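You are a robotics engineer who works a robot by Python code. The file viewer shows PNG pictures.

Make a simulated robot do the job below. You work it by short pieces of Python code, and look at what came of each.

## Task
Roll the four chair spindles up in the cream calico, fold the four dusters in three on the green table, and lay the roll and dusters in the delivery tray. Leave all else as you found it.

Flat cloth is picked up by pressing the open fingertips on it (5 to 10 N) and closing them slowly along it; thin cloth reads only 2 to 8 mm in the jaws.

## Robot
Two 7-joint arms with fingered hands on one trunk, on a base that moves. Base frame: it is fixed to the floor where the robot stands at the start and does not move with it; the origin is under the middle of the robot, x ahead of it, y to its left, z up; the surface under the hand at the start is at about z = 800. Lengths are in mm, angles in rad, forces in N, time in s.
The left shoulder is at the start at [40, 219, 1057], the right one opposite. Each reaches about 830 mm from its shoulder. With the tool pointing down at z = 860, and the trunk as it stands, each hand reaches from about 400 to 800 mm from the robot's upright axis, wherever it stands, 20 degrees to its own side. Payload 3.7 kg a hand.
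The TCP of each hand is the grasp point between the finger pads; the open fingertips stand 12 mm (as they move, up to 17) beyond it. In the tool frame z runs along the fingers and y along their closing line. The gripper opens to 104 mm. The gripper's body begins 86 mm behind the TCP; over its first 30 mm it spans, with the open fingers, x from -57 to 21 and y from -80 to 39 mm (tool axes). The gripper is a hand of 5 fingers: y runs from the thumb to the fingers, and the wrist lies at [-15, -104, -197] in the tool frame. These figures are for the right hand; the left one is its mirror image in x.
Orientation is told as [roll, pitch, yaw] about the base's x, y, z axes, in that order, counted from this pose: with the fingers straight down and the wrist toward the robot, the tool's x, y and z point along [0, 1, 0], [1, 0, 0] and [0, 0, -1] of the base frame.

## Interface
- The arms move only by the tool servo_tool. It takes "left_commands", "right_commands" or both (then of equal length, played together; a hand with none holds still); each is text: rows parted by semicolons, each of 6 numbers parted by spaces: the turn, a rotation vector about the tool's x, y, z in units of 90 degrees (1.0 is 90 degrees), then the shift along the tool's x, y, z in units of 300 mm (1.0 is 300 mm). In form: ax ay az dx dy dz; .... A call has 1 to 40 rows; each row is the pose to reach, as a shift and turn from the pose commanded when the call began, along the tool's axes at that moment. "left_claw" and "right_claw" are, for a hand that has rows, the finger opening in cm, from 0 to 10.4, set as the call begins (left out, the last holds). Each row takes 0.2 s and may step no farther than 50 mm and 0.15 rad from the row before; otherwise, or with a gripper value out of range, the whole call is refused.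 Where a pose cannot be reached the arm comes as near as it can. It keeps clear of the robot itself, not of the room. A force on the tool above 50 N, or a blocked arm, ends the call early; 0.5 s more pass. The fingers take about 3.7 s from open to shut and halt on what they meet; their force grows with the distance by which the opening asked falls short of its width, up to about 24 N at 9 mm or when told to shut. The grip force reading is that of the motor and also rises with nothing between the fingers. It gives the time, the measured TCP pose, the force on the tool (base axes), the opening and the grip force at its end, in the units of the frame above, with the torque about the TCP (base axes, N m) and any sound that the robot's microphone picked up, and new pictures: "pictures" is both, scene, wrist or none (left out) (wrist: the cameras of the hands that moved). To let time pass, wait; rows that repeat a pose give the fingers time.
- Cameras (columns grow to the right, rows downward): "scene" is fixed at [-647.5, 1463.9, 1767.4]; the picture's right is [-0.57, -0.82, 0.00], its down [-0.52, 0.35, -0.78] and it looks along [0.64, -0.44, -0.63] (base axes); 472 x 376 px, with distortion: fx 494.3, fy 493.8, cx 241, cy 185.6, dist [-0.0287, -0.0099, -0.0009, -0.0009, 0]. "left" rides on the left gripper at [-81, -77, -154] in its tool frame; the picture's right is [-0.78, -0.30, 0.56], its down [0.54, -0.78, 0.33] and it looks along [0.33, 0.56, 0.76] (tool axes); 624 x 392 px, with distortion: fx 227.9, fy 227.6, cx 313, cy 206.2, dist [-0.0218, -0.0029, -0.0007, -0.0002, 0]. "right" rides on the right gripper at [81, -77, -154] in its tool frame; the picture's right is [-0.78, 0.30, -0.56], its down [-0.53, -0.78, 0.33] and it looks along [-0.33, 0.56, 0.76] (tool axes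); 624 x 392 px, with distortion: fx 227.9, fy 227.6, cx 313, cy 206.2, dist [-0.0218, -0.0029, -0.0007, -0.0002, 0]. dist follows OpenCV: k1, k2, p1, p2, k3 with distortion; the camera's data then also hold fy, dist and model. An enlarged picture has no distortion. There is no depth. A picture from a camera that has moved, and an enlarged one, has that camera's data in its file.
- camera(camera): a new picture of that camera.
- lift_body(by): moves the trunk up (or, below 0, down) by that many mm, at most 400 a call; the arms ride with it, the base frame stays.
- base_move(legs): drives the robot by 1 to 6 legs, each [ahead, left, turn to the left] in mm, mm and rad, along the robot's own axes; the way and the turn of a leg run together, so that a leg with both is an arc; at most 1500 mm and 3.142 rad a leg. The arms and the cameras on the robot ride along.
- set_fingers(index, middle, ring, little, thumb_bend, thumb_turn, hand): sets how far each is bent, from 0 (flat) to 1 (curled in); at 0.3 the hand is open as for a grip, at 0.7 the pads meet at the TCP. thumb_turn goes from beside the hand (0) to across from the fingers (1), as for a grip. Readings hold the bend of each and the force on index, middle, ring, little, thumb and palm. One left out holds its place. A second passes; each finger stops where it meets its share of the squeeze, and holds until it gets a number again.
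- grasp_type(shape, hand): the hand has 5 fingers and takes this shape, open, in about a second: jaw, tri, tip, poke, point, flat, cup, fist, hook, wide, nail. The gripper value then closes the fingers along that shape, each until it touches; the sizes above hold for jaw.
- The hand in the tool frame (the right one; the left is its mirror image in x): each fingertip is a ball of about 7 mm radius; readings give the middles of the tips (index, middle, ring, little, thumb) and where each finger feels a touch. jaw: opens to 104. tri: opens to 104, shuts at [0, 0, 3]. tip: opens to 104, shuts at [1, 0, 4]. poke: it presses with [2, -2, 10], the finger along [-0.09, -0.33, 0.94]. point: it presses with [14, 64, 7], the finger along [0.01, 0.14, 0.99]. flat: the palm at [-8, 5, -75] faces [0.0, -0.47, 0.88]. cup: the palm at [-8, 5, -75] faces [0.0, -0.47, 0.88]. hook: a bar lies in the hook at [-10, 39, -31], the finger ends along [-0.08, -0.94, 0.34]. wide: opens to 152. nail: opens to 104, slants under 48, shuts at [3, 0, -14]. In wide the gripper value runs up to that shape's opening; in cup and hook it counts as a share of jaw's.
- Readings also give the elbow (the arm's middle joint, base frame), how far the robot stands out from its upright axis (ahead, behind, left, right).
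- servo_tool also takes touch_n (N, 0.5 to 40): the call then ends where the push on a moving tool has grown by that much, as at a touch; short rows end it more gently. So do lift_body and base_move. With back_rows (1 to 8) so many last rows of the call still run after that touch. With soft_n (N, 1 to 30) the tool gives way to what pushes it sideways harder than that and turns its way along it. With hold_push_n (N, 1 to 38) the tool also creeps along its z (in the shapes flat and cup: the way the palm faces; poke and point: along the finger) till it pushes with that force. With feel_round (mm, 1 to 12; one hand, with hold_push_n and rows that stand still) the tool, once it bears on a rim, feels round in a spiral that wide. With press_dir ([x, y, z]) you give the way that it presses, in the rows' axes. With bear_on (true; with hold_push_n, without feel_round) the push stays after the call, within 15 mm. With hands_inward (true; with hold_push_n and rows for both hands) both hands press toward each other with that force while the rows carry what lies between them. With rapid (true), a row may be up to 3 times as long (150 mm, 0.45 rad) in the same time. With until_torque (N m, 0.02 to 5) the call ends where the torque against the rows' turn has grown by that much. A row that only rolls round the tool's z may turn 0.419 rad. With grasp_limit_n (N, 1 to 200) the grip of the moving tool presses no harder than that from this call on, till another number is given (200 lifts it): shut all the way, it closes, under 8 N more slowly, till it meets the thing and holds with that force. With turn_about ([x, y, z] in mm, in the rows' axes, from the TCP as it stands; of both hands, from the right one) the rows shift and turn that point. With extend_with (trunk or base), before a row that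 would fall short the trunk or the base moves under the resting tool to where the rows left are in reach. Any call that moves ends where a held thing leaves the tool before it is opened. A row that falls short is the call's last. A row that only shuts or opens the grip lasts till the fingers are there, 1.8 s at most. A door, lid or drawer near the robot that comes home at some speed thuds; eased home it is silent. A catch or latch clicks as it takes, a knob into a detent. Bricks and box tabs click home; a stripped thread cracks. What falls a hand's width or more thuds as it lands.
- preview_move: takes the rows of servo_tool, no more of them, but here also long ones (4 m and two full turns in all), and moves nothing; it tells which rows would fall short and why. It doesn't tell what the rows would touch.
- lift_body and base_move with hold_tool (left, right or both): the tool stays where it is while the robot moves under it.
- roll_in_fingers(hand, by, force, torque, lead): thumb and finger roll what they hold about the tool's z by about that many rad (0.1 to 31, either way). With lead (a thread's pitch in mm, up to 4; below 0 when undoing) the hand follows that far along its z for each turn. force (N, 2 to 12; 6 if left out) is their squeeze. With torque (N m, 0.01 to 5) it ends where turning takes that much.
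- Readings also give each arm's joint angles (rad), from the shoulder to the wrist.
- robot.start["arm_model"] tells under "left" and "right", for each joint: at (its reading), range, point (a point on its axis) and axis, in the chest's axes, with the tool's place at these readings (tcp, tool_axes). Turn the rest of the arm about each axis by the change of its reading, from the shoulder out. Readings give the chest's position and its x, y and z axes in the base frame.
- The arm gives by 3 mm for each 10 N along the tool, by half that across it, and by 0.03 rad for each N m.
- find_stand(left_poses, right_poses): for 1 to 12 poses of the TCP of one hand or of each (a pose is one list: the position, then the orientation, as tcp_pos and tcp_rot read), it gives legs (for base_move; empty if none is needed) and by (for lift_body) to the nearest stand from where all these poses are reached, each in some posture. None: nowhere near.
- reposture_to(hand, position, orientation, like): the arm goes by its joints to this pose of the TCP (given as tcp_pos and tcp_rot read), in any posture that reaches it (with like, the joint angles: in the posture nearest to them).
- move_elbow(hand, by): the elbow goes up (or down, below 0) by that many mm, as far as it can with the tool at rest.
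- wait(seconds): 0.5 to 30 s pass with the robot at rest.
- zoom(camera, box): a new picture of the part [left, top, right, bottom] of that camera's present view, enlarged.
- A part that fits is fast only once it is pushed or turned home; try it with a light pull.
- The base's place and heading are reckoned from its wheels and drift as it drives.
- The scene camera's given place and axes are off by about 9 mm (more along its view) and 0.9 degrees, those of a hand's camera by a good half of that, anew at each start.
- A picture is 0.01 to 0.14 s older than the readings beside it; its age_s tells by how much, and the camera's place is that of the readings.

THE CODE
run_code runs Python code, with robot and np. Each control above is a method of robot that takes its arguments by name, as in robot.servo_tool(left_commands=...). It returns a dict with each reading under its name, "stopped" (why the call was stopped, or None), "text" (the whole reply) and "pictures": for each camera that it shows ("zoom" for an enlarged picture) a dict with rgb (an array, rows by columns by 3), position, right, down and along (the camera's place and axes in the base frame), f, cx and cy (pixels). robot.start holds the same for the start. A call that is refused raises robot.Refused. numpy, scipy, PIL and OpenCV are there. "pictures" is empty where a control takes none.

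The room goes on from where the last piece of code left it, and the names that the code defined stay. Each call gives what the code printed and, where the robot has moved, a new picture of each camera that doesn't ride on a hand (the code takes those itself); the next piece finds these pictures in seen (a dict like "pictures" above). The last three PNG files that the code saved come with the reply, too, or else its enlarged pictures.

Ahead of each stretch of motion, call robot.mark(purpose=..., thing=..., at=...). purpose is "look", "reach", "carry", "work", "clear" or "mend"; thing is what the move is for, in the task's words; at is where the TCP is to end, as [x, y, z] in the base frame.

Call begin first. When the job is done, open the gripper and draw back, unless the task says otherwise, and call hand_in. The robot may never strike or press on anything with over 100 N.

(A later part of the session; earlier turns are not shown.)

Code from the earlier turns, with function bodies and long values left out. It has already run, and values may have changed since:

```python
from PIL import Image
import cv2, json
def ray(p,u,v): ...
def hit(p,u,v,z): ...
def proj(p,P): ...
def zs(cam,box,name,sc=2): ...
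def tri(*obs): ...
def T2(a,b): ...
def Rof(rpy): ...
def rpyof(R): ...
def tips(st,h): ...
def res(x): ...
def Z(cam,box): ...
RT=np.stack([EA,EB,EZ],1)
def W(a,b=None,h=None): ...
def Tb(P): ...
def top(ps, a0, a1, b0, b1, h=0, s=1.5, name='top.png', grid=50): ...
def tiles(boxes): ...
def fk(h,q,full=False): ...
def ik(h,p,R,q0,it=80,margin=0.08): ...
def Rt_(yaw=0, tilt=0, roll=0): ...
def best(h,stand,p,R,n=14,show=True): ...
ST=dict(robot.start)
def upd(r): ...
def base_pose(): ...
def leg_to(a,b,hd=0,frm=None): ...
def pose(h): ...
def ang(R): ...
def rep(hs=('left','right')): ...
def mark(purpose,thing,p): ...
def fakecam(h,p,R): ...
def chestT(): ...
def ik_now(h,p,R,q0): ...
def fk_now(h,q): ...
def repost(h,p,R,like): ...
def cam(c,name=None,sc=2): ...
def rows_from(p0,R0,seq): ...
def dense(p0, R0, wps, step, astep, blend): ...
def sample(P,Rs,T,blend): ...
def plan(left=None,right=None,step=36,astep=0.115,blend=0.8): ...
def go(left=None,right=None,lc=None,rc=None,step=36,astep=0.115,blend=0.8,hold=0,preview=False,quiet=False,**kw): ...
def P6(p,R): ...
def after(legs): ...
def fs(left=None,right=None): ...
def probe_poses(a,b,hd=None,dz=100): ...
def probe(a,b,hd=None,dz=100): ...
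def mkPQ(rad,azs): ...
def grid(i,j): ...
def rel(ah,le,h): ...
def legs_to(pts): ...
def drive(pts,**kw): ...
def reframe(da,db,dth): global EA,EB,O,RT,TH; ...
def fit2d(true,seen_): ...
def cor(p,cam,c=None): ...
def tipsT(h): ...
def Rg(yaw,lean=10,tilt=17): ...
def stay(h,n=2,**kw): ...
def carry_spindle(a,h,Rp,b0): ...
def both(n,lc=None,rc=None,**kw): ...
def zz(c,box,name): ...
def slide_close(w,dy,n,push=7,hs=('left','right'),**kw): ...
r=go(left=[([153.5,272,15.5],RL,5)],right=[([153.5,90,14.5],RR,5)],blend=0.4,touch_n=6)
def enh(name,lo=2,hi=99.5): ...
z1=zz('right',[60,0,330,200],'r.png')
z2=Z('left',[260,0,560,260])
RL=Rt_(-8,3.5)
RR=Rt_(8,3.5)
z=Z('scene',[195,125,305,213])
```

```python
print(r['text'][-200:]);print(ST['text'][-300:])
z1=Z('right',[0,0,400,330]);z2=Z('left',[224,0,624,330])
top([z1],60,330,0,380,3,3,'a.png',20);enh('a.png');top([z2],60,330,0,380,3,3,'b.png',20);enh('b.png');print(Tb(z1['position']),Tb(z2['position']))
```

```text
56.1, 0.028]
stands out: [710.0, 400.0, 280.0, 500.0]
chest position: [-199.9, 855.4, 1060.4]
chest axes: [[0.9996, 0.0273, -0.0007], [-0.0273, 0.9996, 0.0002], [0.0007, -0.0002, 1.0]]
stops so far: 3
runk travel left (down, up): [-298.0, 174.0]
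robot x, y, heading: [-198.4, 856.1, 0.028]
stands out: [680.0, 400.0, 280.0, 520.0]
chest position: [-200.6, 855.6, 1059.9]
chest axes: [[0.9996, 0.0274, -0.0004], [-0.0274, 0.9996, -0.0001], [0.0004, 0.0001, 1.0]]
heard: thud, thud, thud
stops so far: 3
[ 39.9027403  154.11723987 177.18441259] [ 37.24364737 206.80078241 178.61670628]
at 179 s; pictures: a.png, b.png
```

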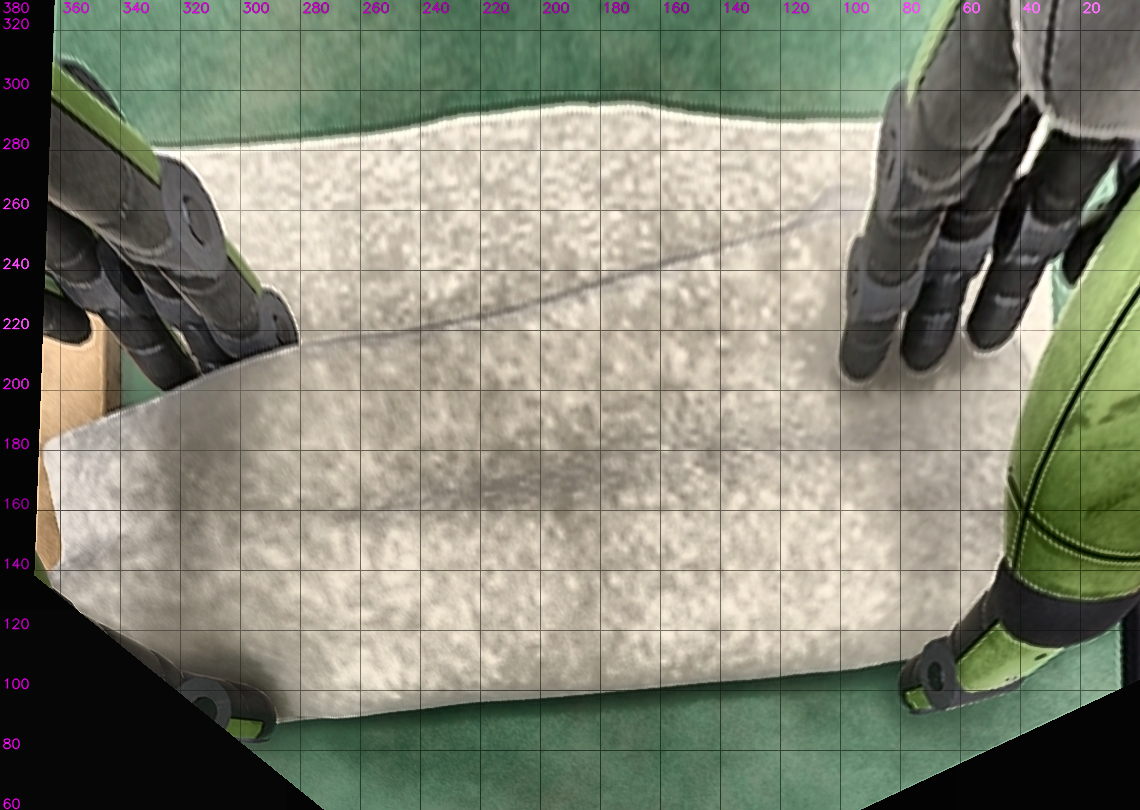

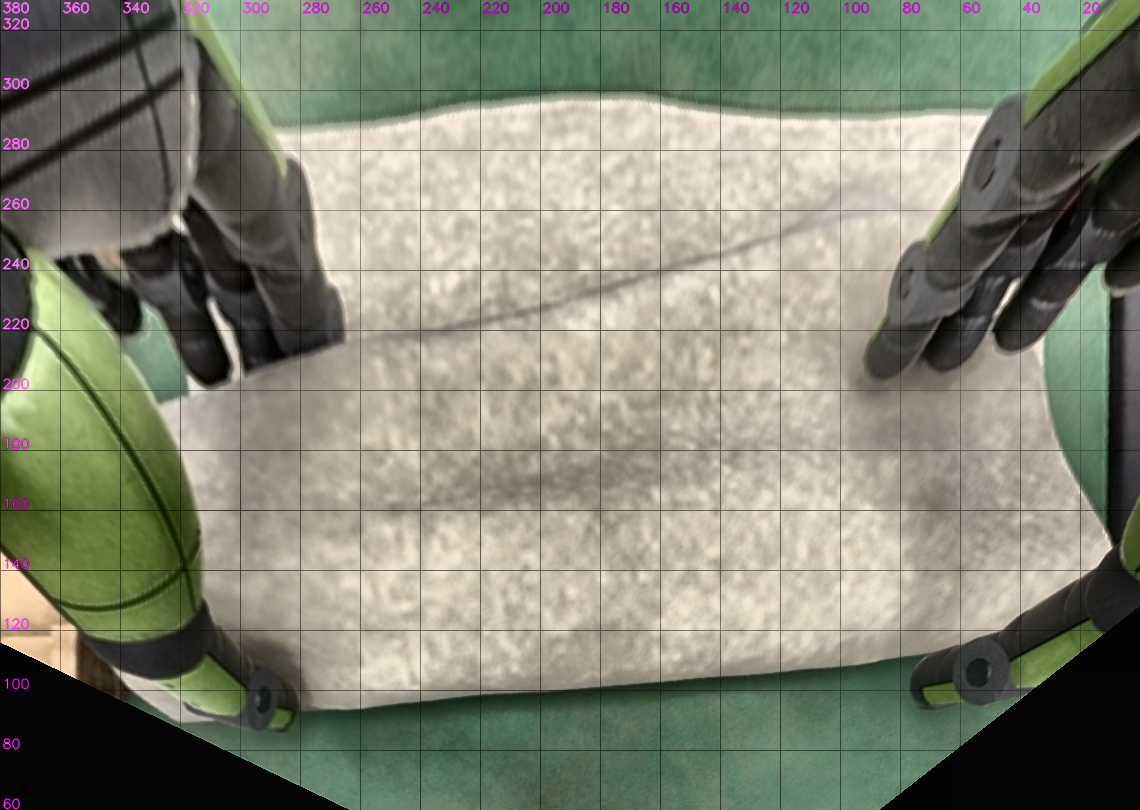

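```python
mark('mend','calico roll',[170,88,62])
go(left=[([137,274,45],RL,4),([145,274,66],RL,6)],right=[([141,88,48],RR,4),([165,88,66],RR,6)],lc=104,rc=104,blend=0.5)
z1=Z('right',[0,0,400,330]);z2=Z('left',[224,0,624,330])
top([z1],60,330,0,380,3,3,'a.png',20);enh('a.png');print(Tb(z1['position']),Tb(z2['position']))
cam('right','r.png');enh('r.png');z=zz('scene',[195,125,305,213],'b.png');enh('b.png')
```

```text
t 181.5 stopped None base [-420.2  440.3   -9.2] chest 1059.9
  left [141.8 273.3  54.7] [-8.2  3.2  0.5] F [-0.1 -0.3 -0.1] w 103.9 gf 0.1 ff [0.0, 0.0, 0.0, 0.0, 0.0, 0.1] q [ 1.53  0.03 -1.57  1.28  0.85 -1.38  1.34]
  right [159.9  87.9  49.1] [ 7.9  3.3 -0.1] F [-0.2  0.2 -0.3] w 101.8 gf 0.0 ff [0.1, 0.0, 0.0, 0.0, 0.1, 0.0] q [ 1.34  0.82 -1.26  1.4   1.2  -0.99  0.3 ]
[ 62.06140459 153.33508209 192.38092787] [ 46.19837632 203.17526359 202.90028658]
at 181 s; pictures: scene, a.png, r.png, b.png
```

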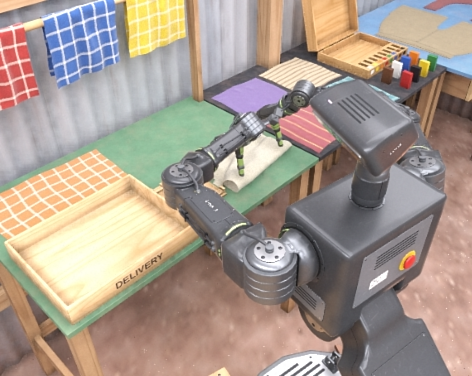

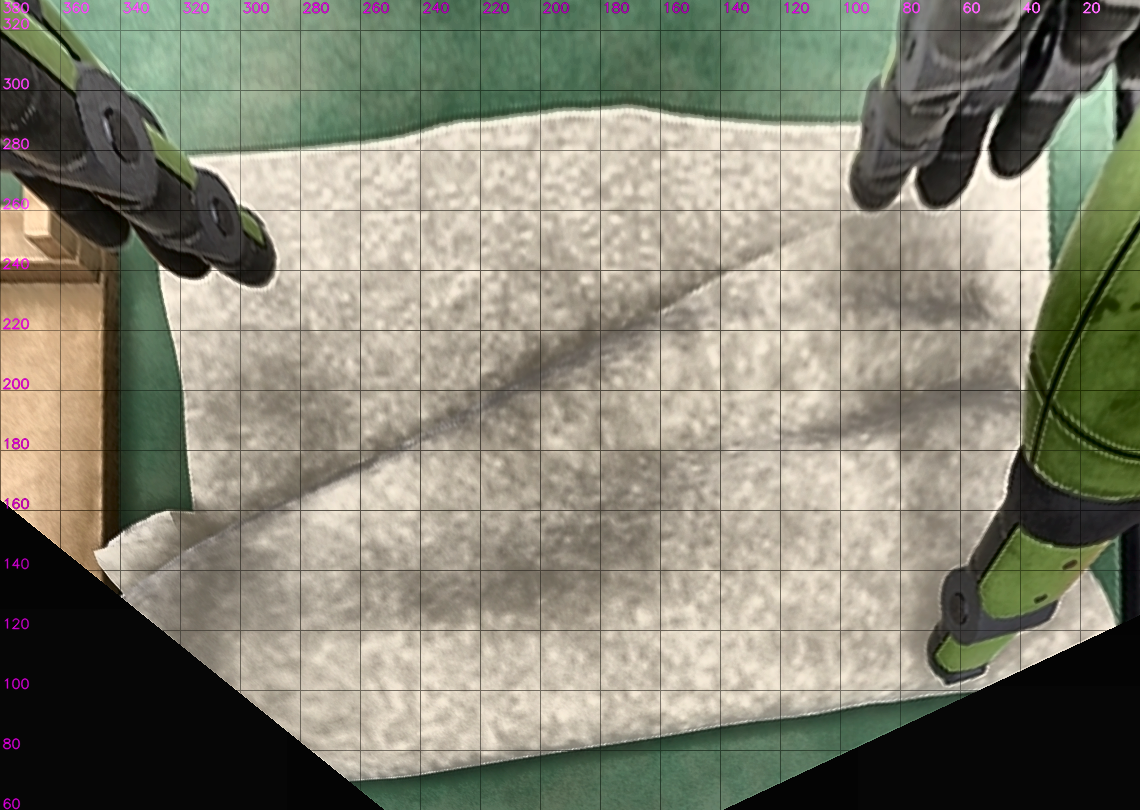

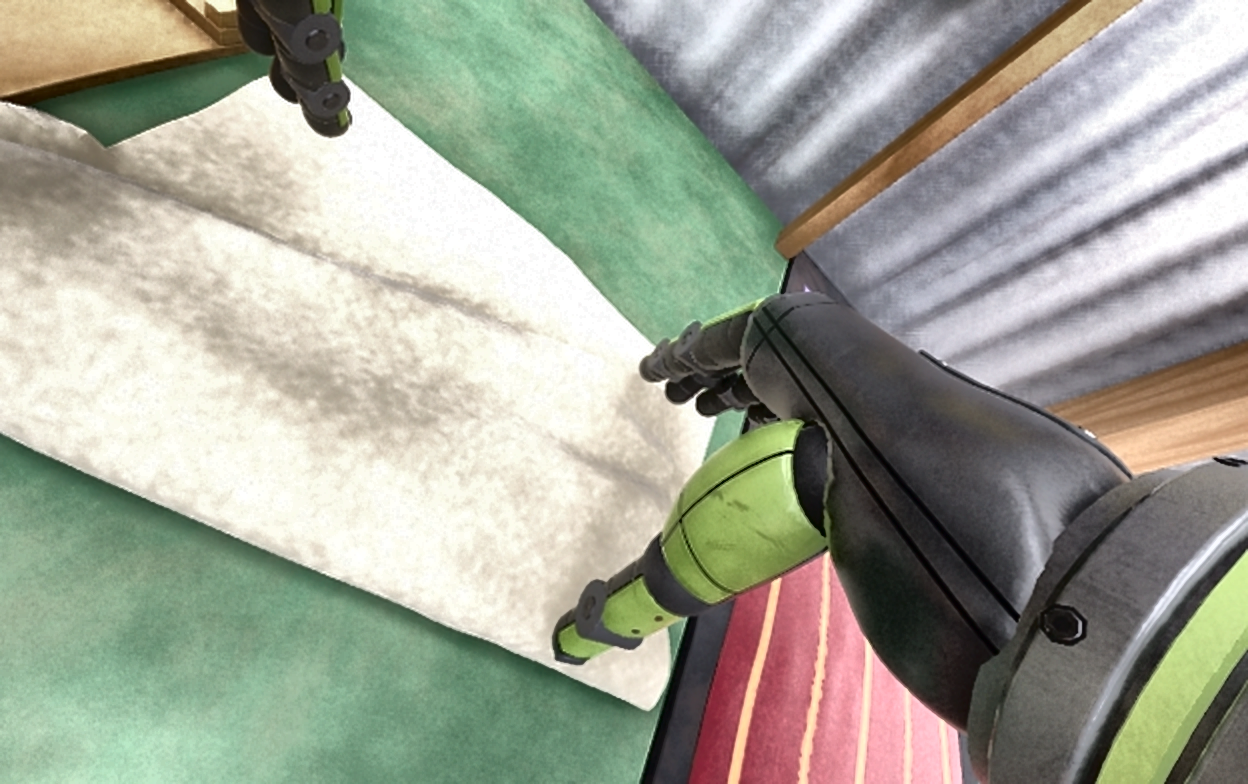

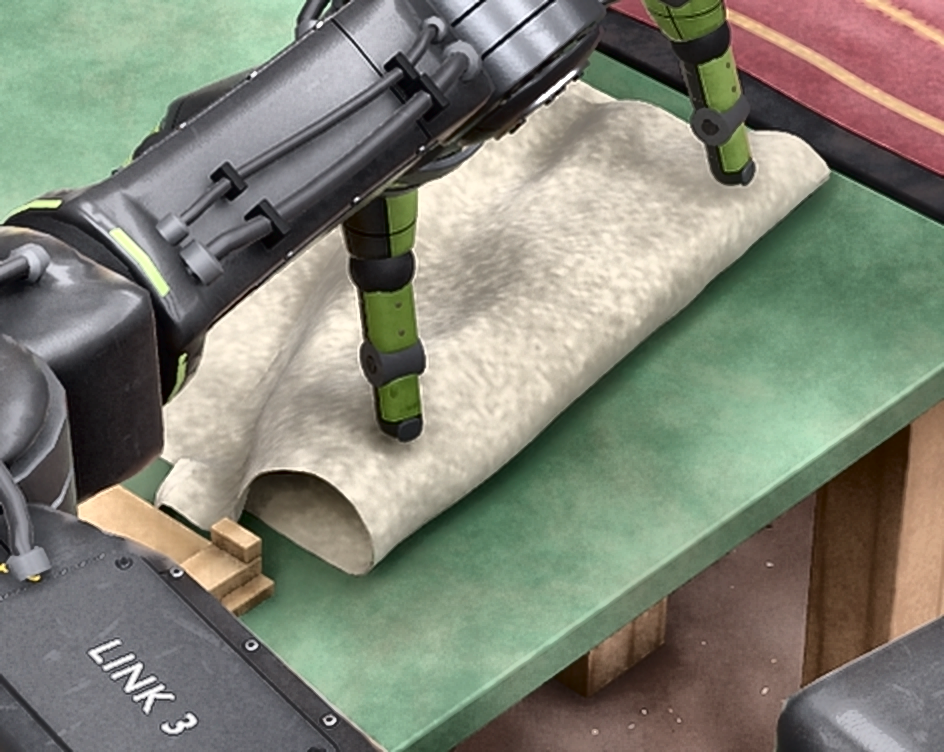

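```python
mark('mend','chair spindle',[212,85,52])
go(right=[([212,85,54],Rt_(20,0),10)])
print(tipsT('right').round(1))
z1=Z('right',[0,0,420,392])
top([z1],60,330,0,380,3,3,'a.png',20);enh('a.png');print(Tb(z1['position']))
cam('right','r.png');enh('r.png');z=zz('left',[260,0,624,260],'b.png');enh('b.png')
```

```text
t 183.4 stopped None base [-420.2  440.3   -9.2] chest 1059.9
  right [211.9  85.   53.3] [20.1  0.3  0.1] F [ 0.1 -0.  -0.2] w 101.8 gf 0.0 ff [0.0, 0.0, 0.0, 0.1, 0.1, 0.0] q [ 1.4   0.57 -1.2   0.9   1.45 -1.06 -0.26]
[[265.6 110.5  50.7]
 [270.8  95.6  49.6]
 [278.3  79.4  53.7]
 [280.1  64.4  72.7]
 [155.7  64.5  50.4]]
[110.14046409 130.52740653 201.18316715]
at 183 s; pictures: scene, a.png, r.png, b.png
```

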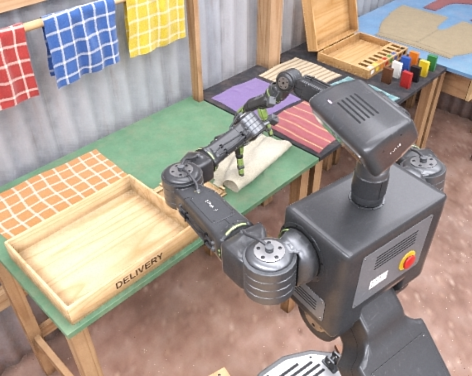

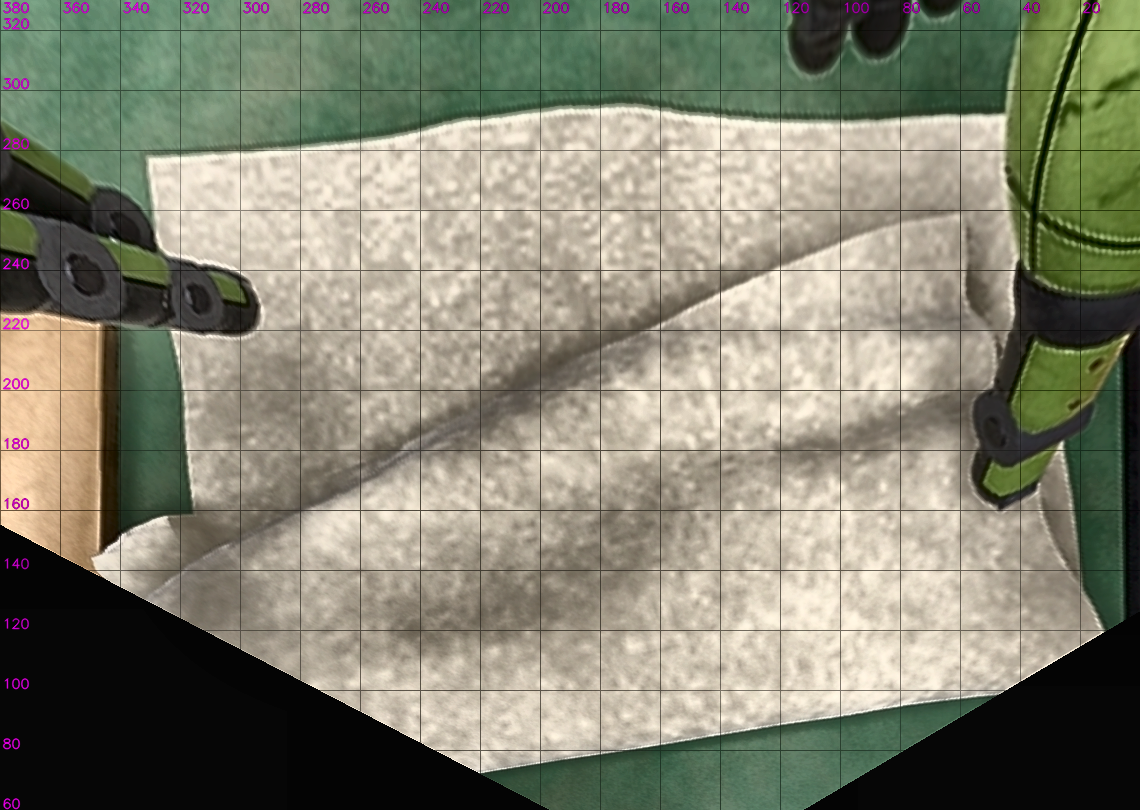

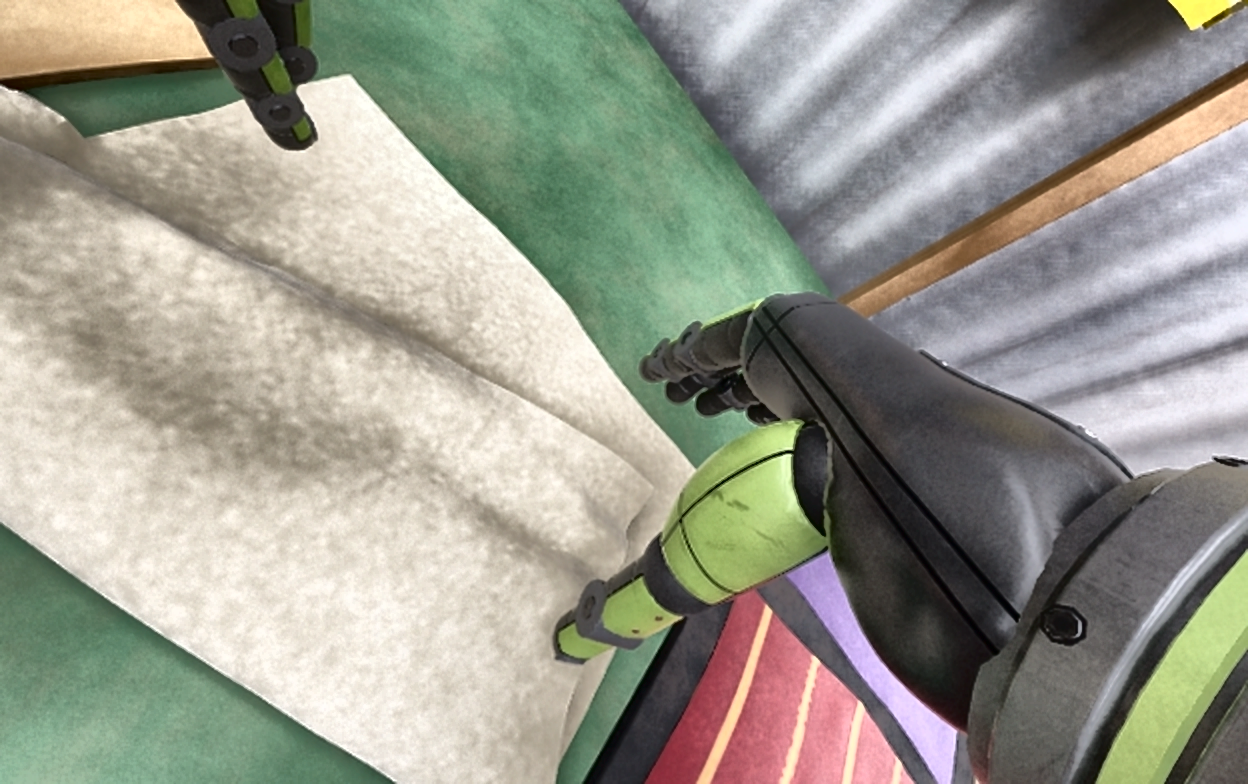

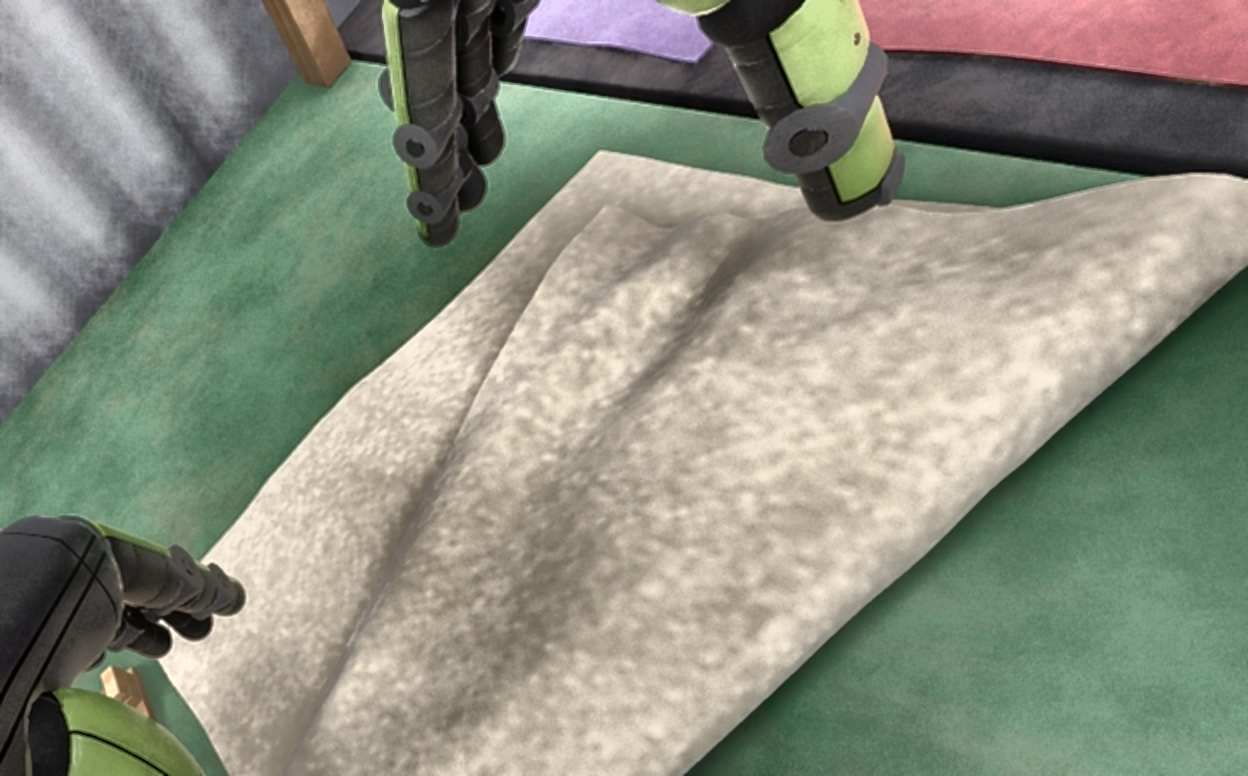

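```python
CMD={}
def cpose(h):
    if h in CMD:
        P,Rw=CMD[h];return Tb(P),RT.T@Rw
    return pose(h)
def plan(left=None,right=None,step=36,astep=0.115,blend=0.8):
    d={h:dense(*cpose(h),w,step,astep,blend) for h,w in (('left',left),('right',right)) if w is not None}
    if len(d)==2:
        if len(left)==len(right): 
            T=np.r_[0,np.cumsum(np.maximum(np.diff(d['left'][2]),np.diff(d['right'][2])))];d={h:(v[0],v[1],T) for h,v in d.items()}
        else:
            m=max(v[2][-1] for v in d.values());d={h:(v[0],v[1],v[2]*m/v[2][-1]) for h,v in d.items()}
    return {h:sample(*v,blend) for h,v in d.items()}
def go(left=None,right=None,lc=None,rc=None,step=36,astep=0.115,blend=0.8,hold=0,preview=False,quiet=False,**kw):
    S=plan(left,right,step,astep,blend);a={}
    for h,s in S.items(): a[h+'_commands']=rows_from(*cpose(h),s+[s[-1]]*hold)
    if preview:
        t=robot.preview_move(**a)['text'].split('\n');t='\n'.join(l for l in t if 'fingertips at' not in l);print(len(s),'rows;',t);return t
    if lc is not None:a['left_claw']=lc/10
    if rc is not None:a['right_claw']=rc/10
    r=upd(robot.servo_tool(**a,**kw))
    for h,s in S.items():
        CMD.pop(h,None);p,R=pose(h);F=np.linalg.norm(ST[h+'_force'])
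        if not r['stopped'] and 'hold_push_n' not in kw and F>2 and np.linalg.norm(p-s[-1][0])>1.5: CMD[h]=(W(np.array(s[-1][0])),RT@s[-1][1])
    if not quiet or r['stopped']: rep(list(S))
    ex=[l for l in r['text'].split('\n') if l.startswith('heard') or 'short' in l]
    if ex:print(ex)
    return r
def gop(**kw):
    k={a:b for a,b in kw.items() if a in('left','right','step','astep','blend')}
    t=go(**k,preview=True)
    if 'every row' in t: return go(**kw)
mark('mend','chair spindle',[116,88,30])
gop(left=[([116,274,50],Rt_(-6,0),8),([114,274,17],Rt_(-6,0),6)],right=[([200,84,42],Rt_(16,-15),8),([195,84,33],Rt_(16,-15),4)],blend=0.5,touch_n=5)
print(tipsT('left').round(1),tipsT('right').round(1))
cam('right','r.png');enh('r.png');z=zz('left',[260,0,624,260],'b.png');enh('b.png')
```

```text
10 rows; every row is in reach
t 187.0 stopped None base [-420.2  440.3   -9.2] chest 1061.6
  left [114.6 274.1  17.3] [-6.2  0.2  0.1] F [ 0.1 -0.1  0. ] w 103.9 gf 0.0 ff [0.0, 0.0, 0.0, 0.0, 0.0, 0.0] q [ 1.47  0.03 -1.6   1.34  0.84 -1.4   1.44]
  right [194.5  84.4  34.1] [ 15.8 -15.1   0. ] F [ 0.9  1.  -0.6] w 101.8 gf 0.0 ff [0.1, 0.0, 0.1, 0.0, 0.0, 0.0] q [ 1.46  0.41 -1.28  0.64  1.4  -1.27 -0.24]
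[[172.4 261.6  14.5]
 [174.  277.8  13. ]
 [176.9 295.9  17.1]
 [175.3 310.9  36.6]
 [ 56.3 280.5  15.3]] [[247.3 105.   15.9]
 [251.1  89.7  14.8]
 [258.3  73.2  18.4]
 [264.1  59.5  37.7]
 [138.3  68.4  47.2]]
at 187 s; pictures: scene, r.png, b.png
```

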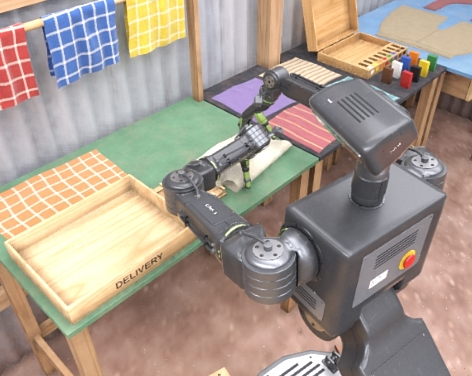

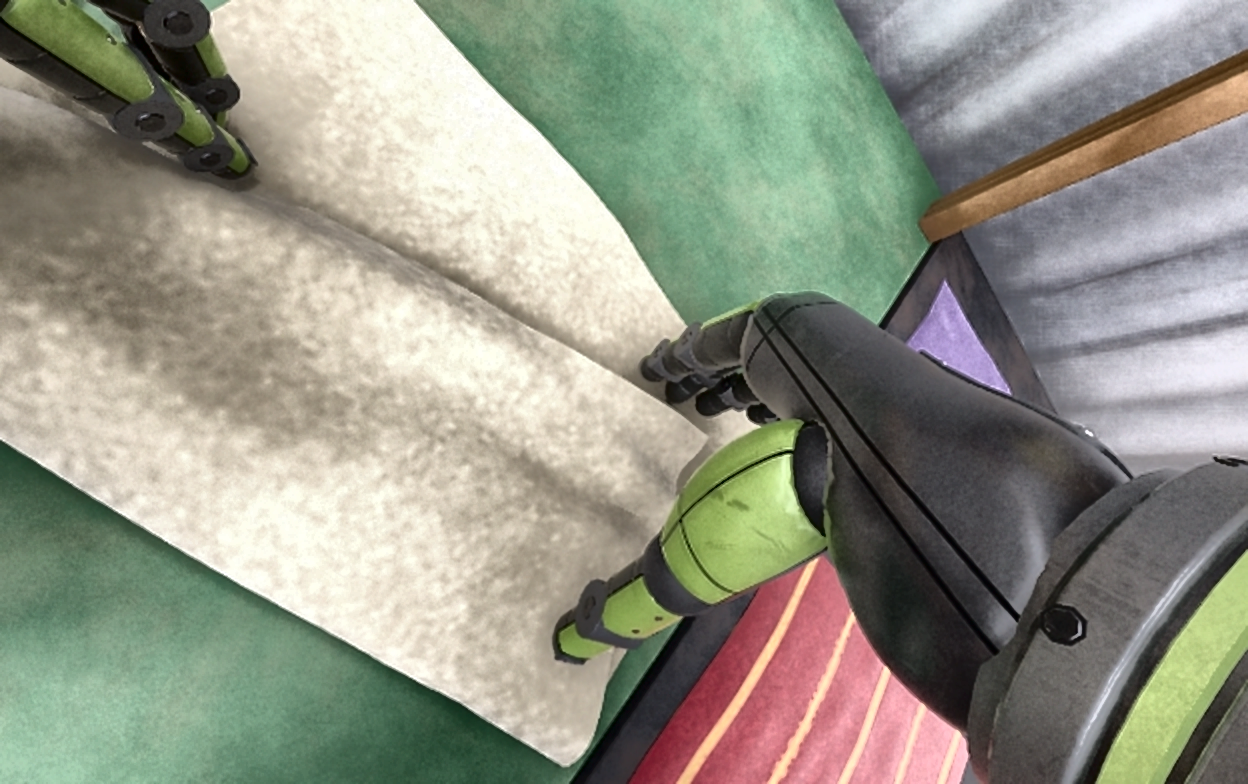

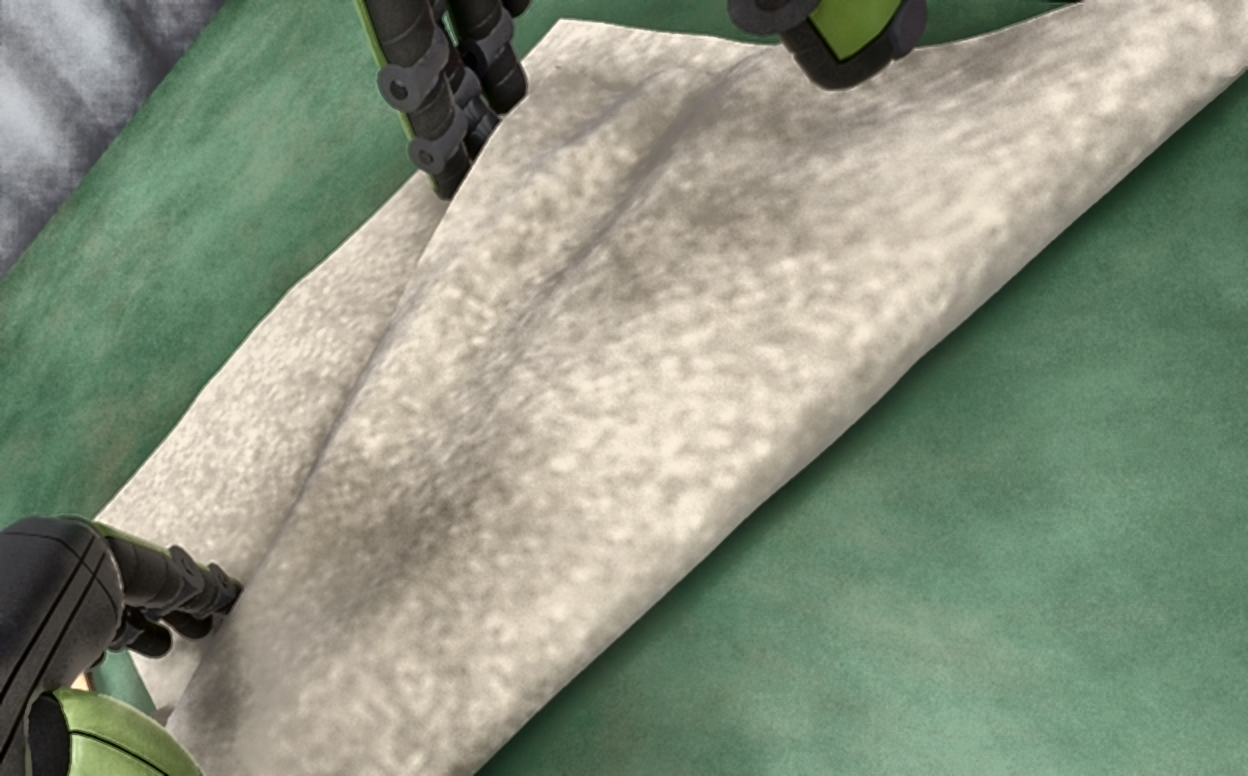

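```python
gop(right=[([150,86,32],Rt_(11,-14),5),([124,88,28],Rt_(6,-11),4)],blend=0.5,touch_n=6)
print(tipsT('left').round(1),tipsT('right').round(1))
z1=Z('right',[0,0,420,392])
top([z1],20,330,0,380,3,3,'a.png',20);enh('a.png');print(Tb(z1['position']))
z=zz('scene',[195,125,305,213],'r.png');enh('r.png');z=zz('left',[260,0,624,260],'b.png');enh('b.png')
```

```text
17 rows; every row is in reach
t 190.6 stopped None base [-420.1  440.3   -9.2] chest 1059.9
  right [124.   87.3  28.5] [  6.3 -11.1  -0.3] F [ 0.6  0.5 -0.9] w 101.3 gf 0.1 ff [0.5, 0.0, 0.0, 0.0, 0.0, 0.1] q [ 1.4   0.77 -1.34  1.34  1.29 -1.21  0.3 ]
[[172.2 262.9  13.9]
 [173.5 278.2  13. ]
 [176.5 296.3  17.2]
 [174.9 311.3  36.6]
 [ 55.8 280.9  15.1]] [[179.8  99.7  15.4]
 [182.8  82.2  13.7]
 [186.1  65.8  17.2]
 [188.1  51.3  36.6]
 [ 65.2  80.8  37.4]]
[ 66.42520829 160.40193844 188.59625473]
at 191 s; pictures: scene, a.png, r.png, b.png
```

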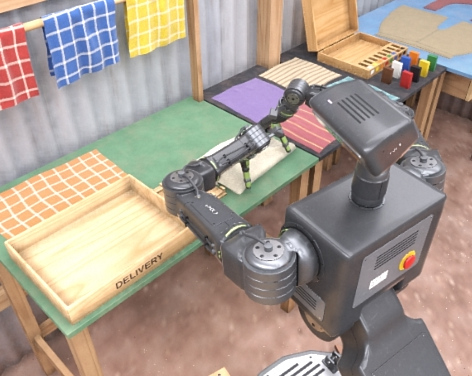

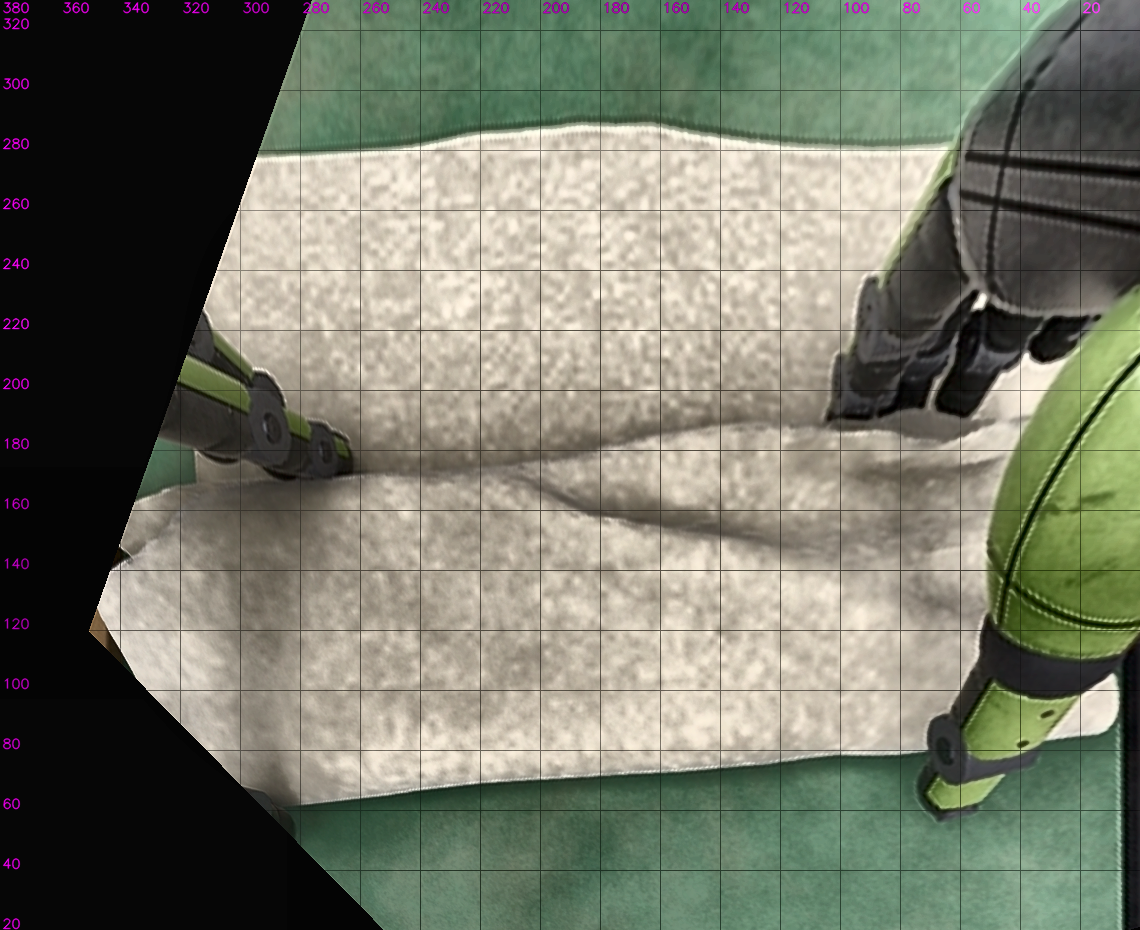

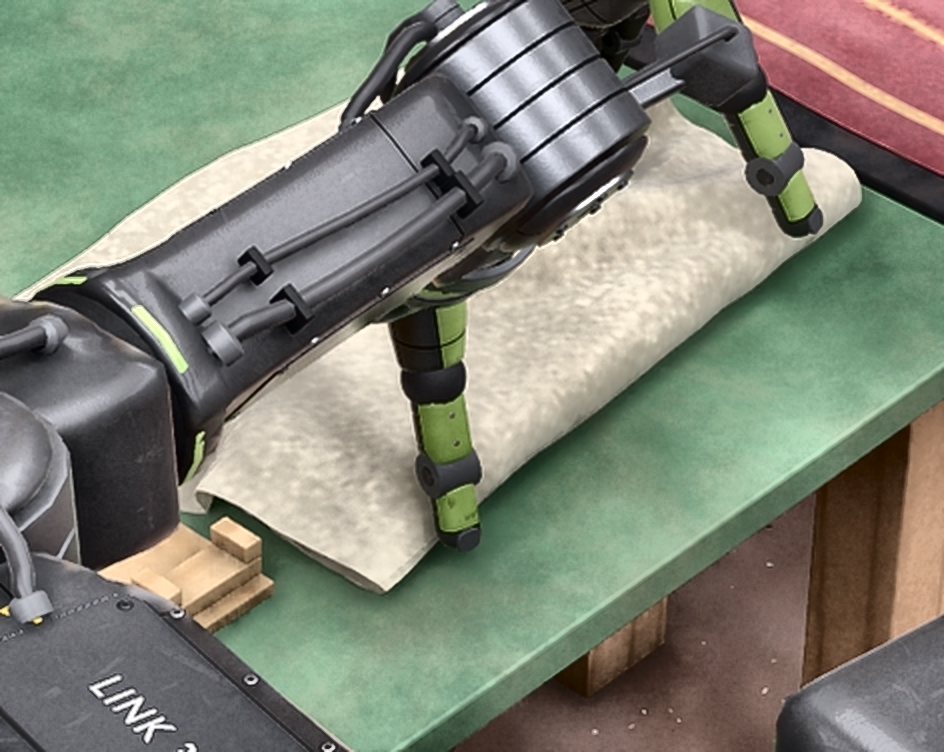

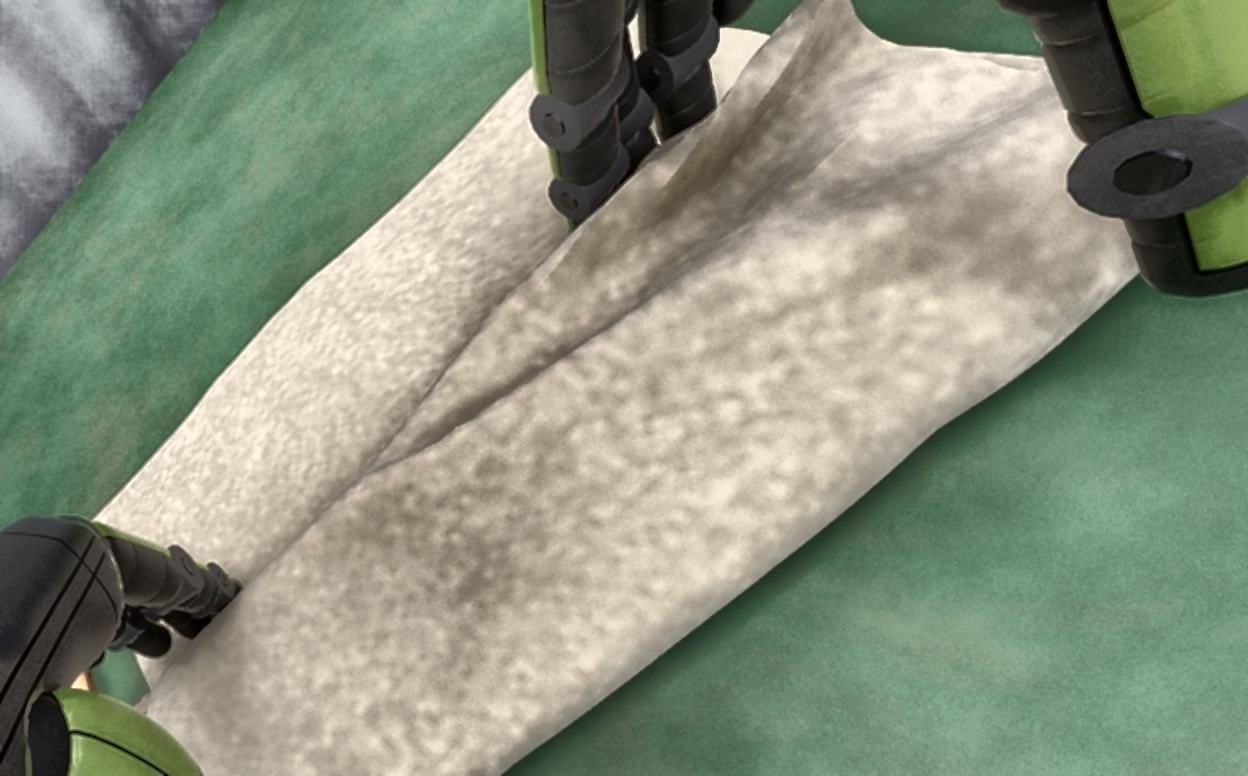

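```python
gop(right=[([113,88,27],Rt_(5,-11),4),([128,88,29],Rt_(6,-12),6),([146,88,44],Rt_(6,-10),6)],blend=0.4)
z1=Z('right',[0,0,420,392])
top([z1],20,330,0,380,3,3,'a.png',20);enh('a.png');print(Tb(z1['position']))
z=zz('scene',[195,125,305,213],'r.png');enh('r.png');z=zz('left',[260,0,624,260],'b.png');enh('b.png')
```

```text
11 rows; every row is in reach
t 193.1 stopped None base [-420.2  440.3   -9.2] chest 1059.9
  right [146.3  88.2  43.5] [  5.8 -10.3   0.4] F [ 0.4  0.4 -0.6] w 103.0 gf 0.1 ff [0.0, 0.0, 0.0, 0.0, 0.1, 0.0] q [ 1.42  0.71 -1.32  1.23  1.3  -1.22  0.25]
[ 87.29668044 159.77024026 203.80953396]
at 193 s; pictures: scene, a.png, r.png, b.png
```

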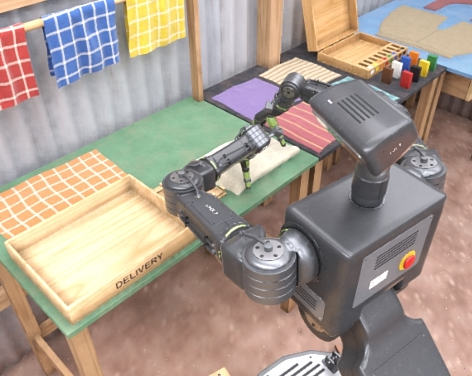

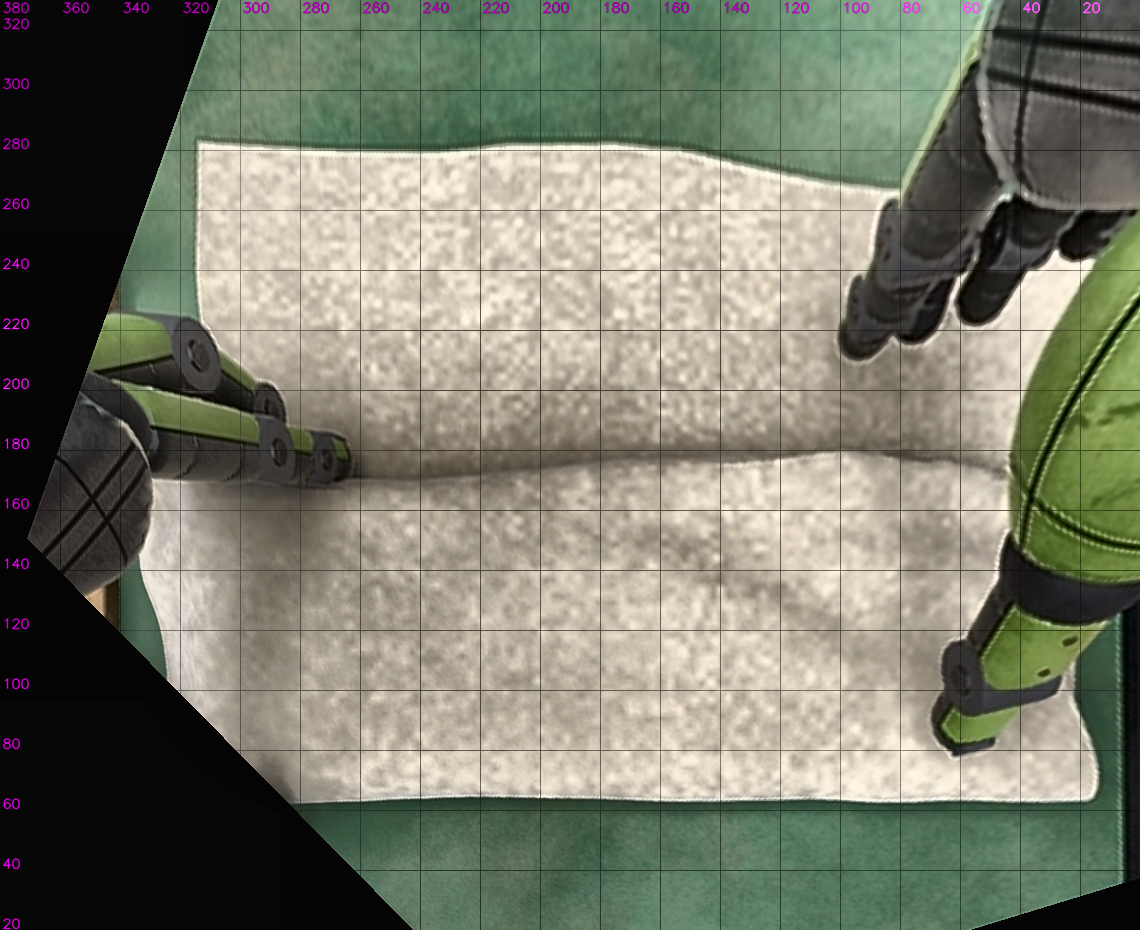

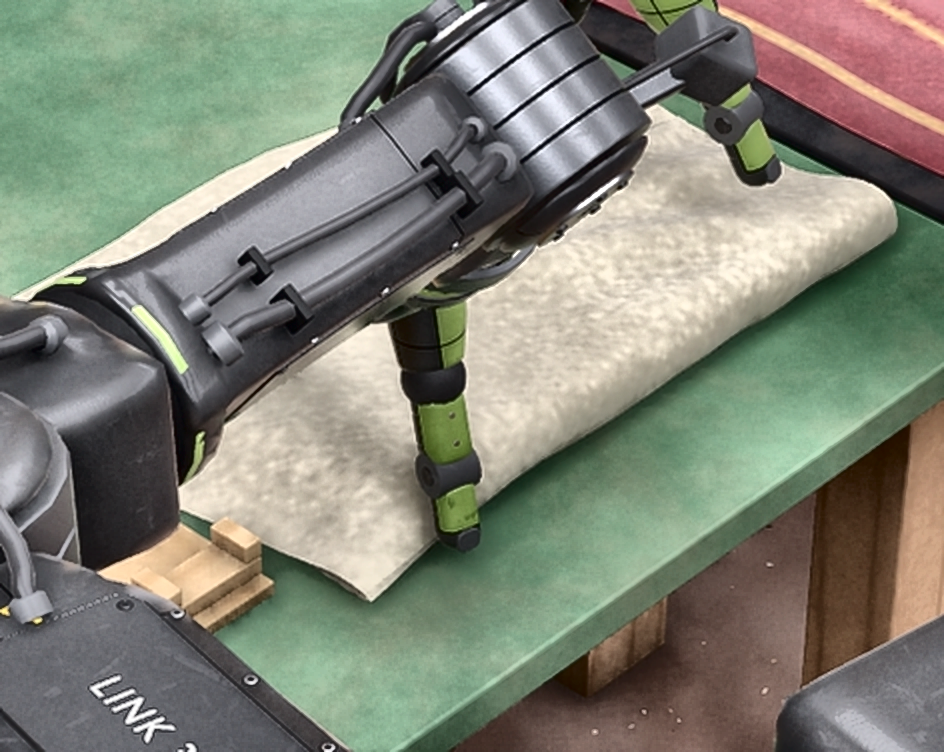

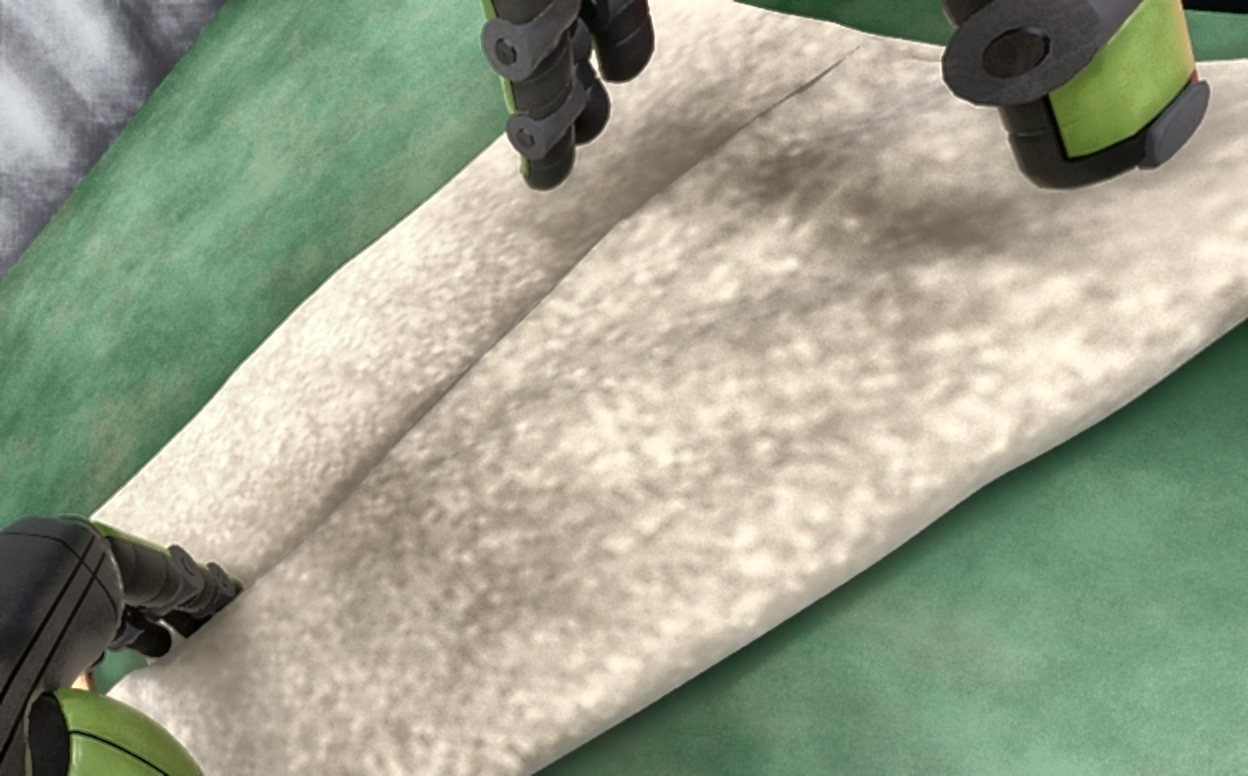

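```python
mark('work','calico roll',[111,100,28])
gop(left=[([114,274,14.5],Rt_(-6,0),3),([111,274,14.3],Rt_(-8,-1),2),([108.5,274,14.8],Rt_(-8,-1),2)],right=[([134,100,34],Rt_(10,-14),7),([128,100,27.5],Rt_(10,-14),4),([111,100,27.5],Rt_(10,-14),4)],blend=0.4,touch_n=4)
print(tipsT('left').round(1),tipsT('right').round(1))
z1=Z('right',[0,0,420,392])
top([z1],20,330,0,380,3,3,'a.png',20);enh('a.png');print(Tb(z1['position']))
z=zz('left',[260,0,624,260],'b.png');enh('b.png')
```

```text
11 rows; every row is in reach
t 195.9 stopped None base [-420.2  440.3   -9.2] chest 1060.4
  left [108.9 273.7  14.9] [-7.9 -1.3  0.1] F [ 0.2 -0.   0. ] w 101.5 gf 0.1 ff [0.1, 0.1, 0.0, 0.1, 0.0, 0.0] q [ 1.47  0.04 -1.59  1.34  0.86 -1.4   1.4 ]
  right [110.7  99.8  27.7] [ 10.1 -13.6  -0.1] F [ 0.4  0.6 -0.7] w 101.8 gf 0.0 ff [0.0, 0.1, 0.1, 0.0, 0.1, 0.0] q [ 1.4   0.77 -1.35  1.37  1.33 -1.25  0.26]
[[165.1 260.   11.3]
 [168.2 275.6   9.1]
 [171.8 293.6  13.2]
 [171.2 308.6  32.7]
 [ 50.8 281.8  14.4]] [[165.3 116.   10.9]
 [169.   98.5  10.3]
 [173.5  82.4  13.6]
 [177.4  68.2  33. ]
 [ 52.9  89.5  39.3]]
[ 55.39768448 169.51443585 190.1483418 ]
at 196 s; pictures: scene, a.png, b.png
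```

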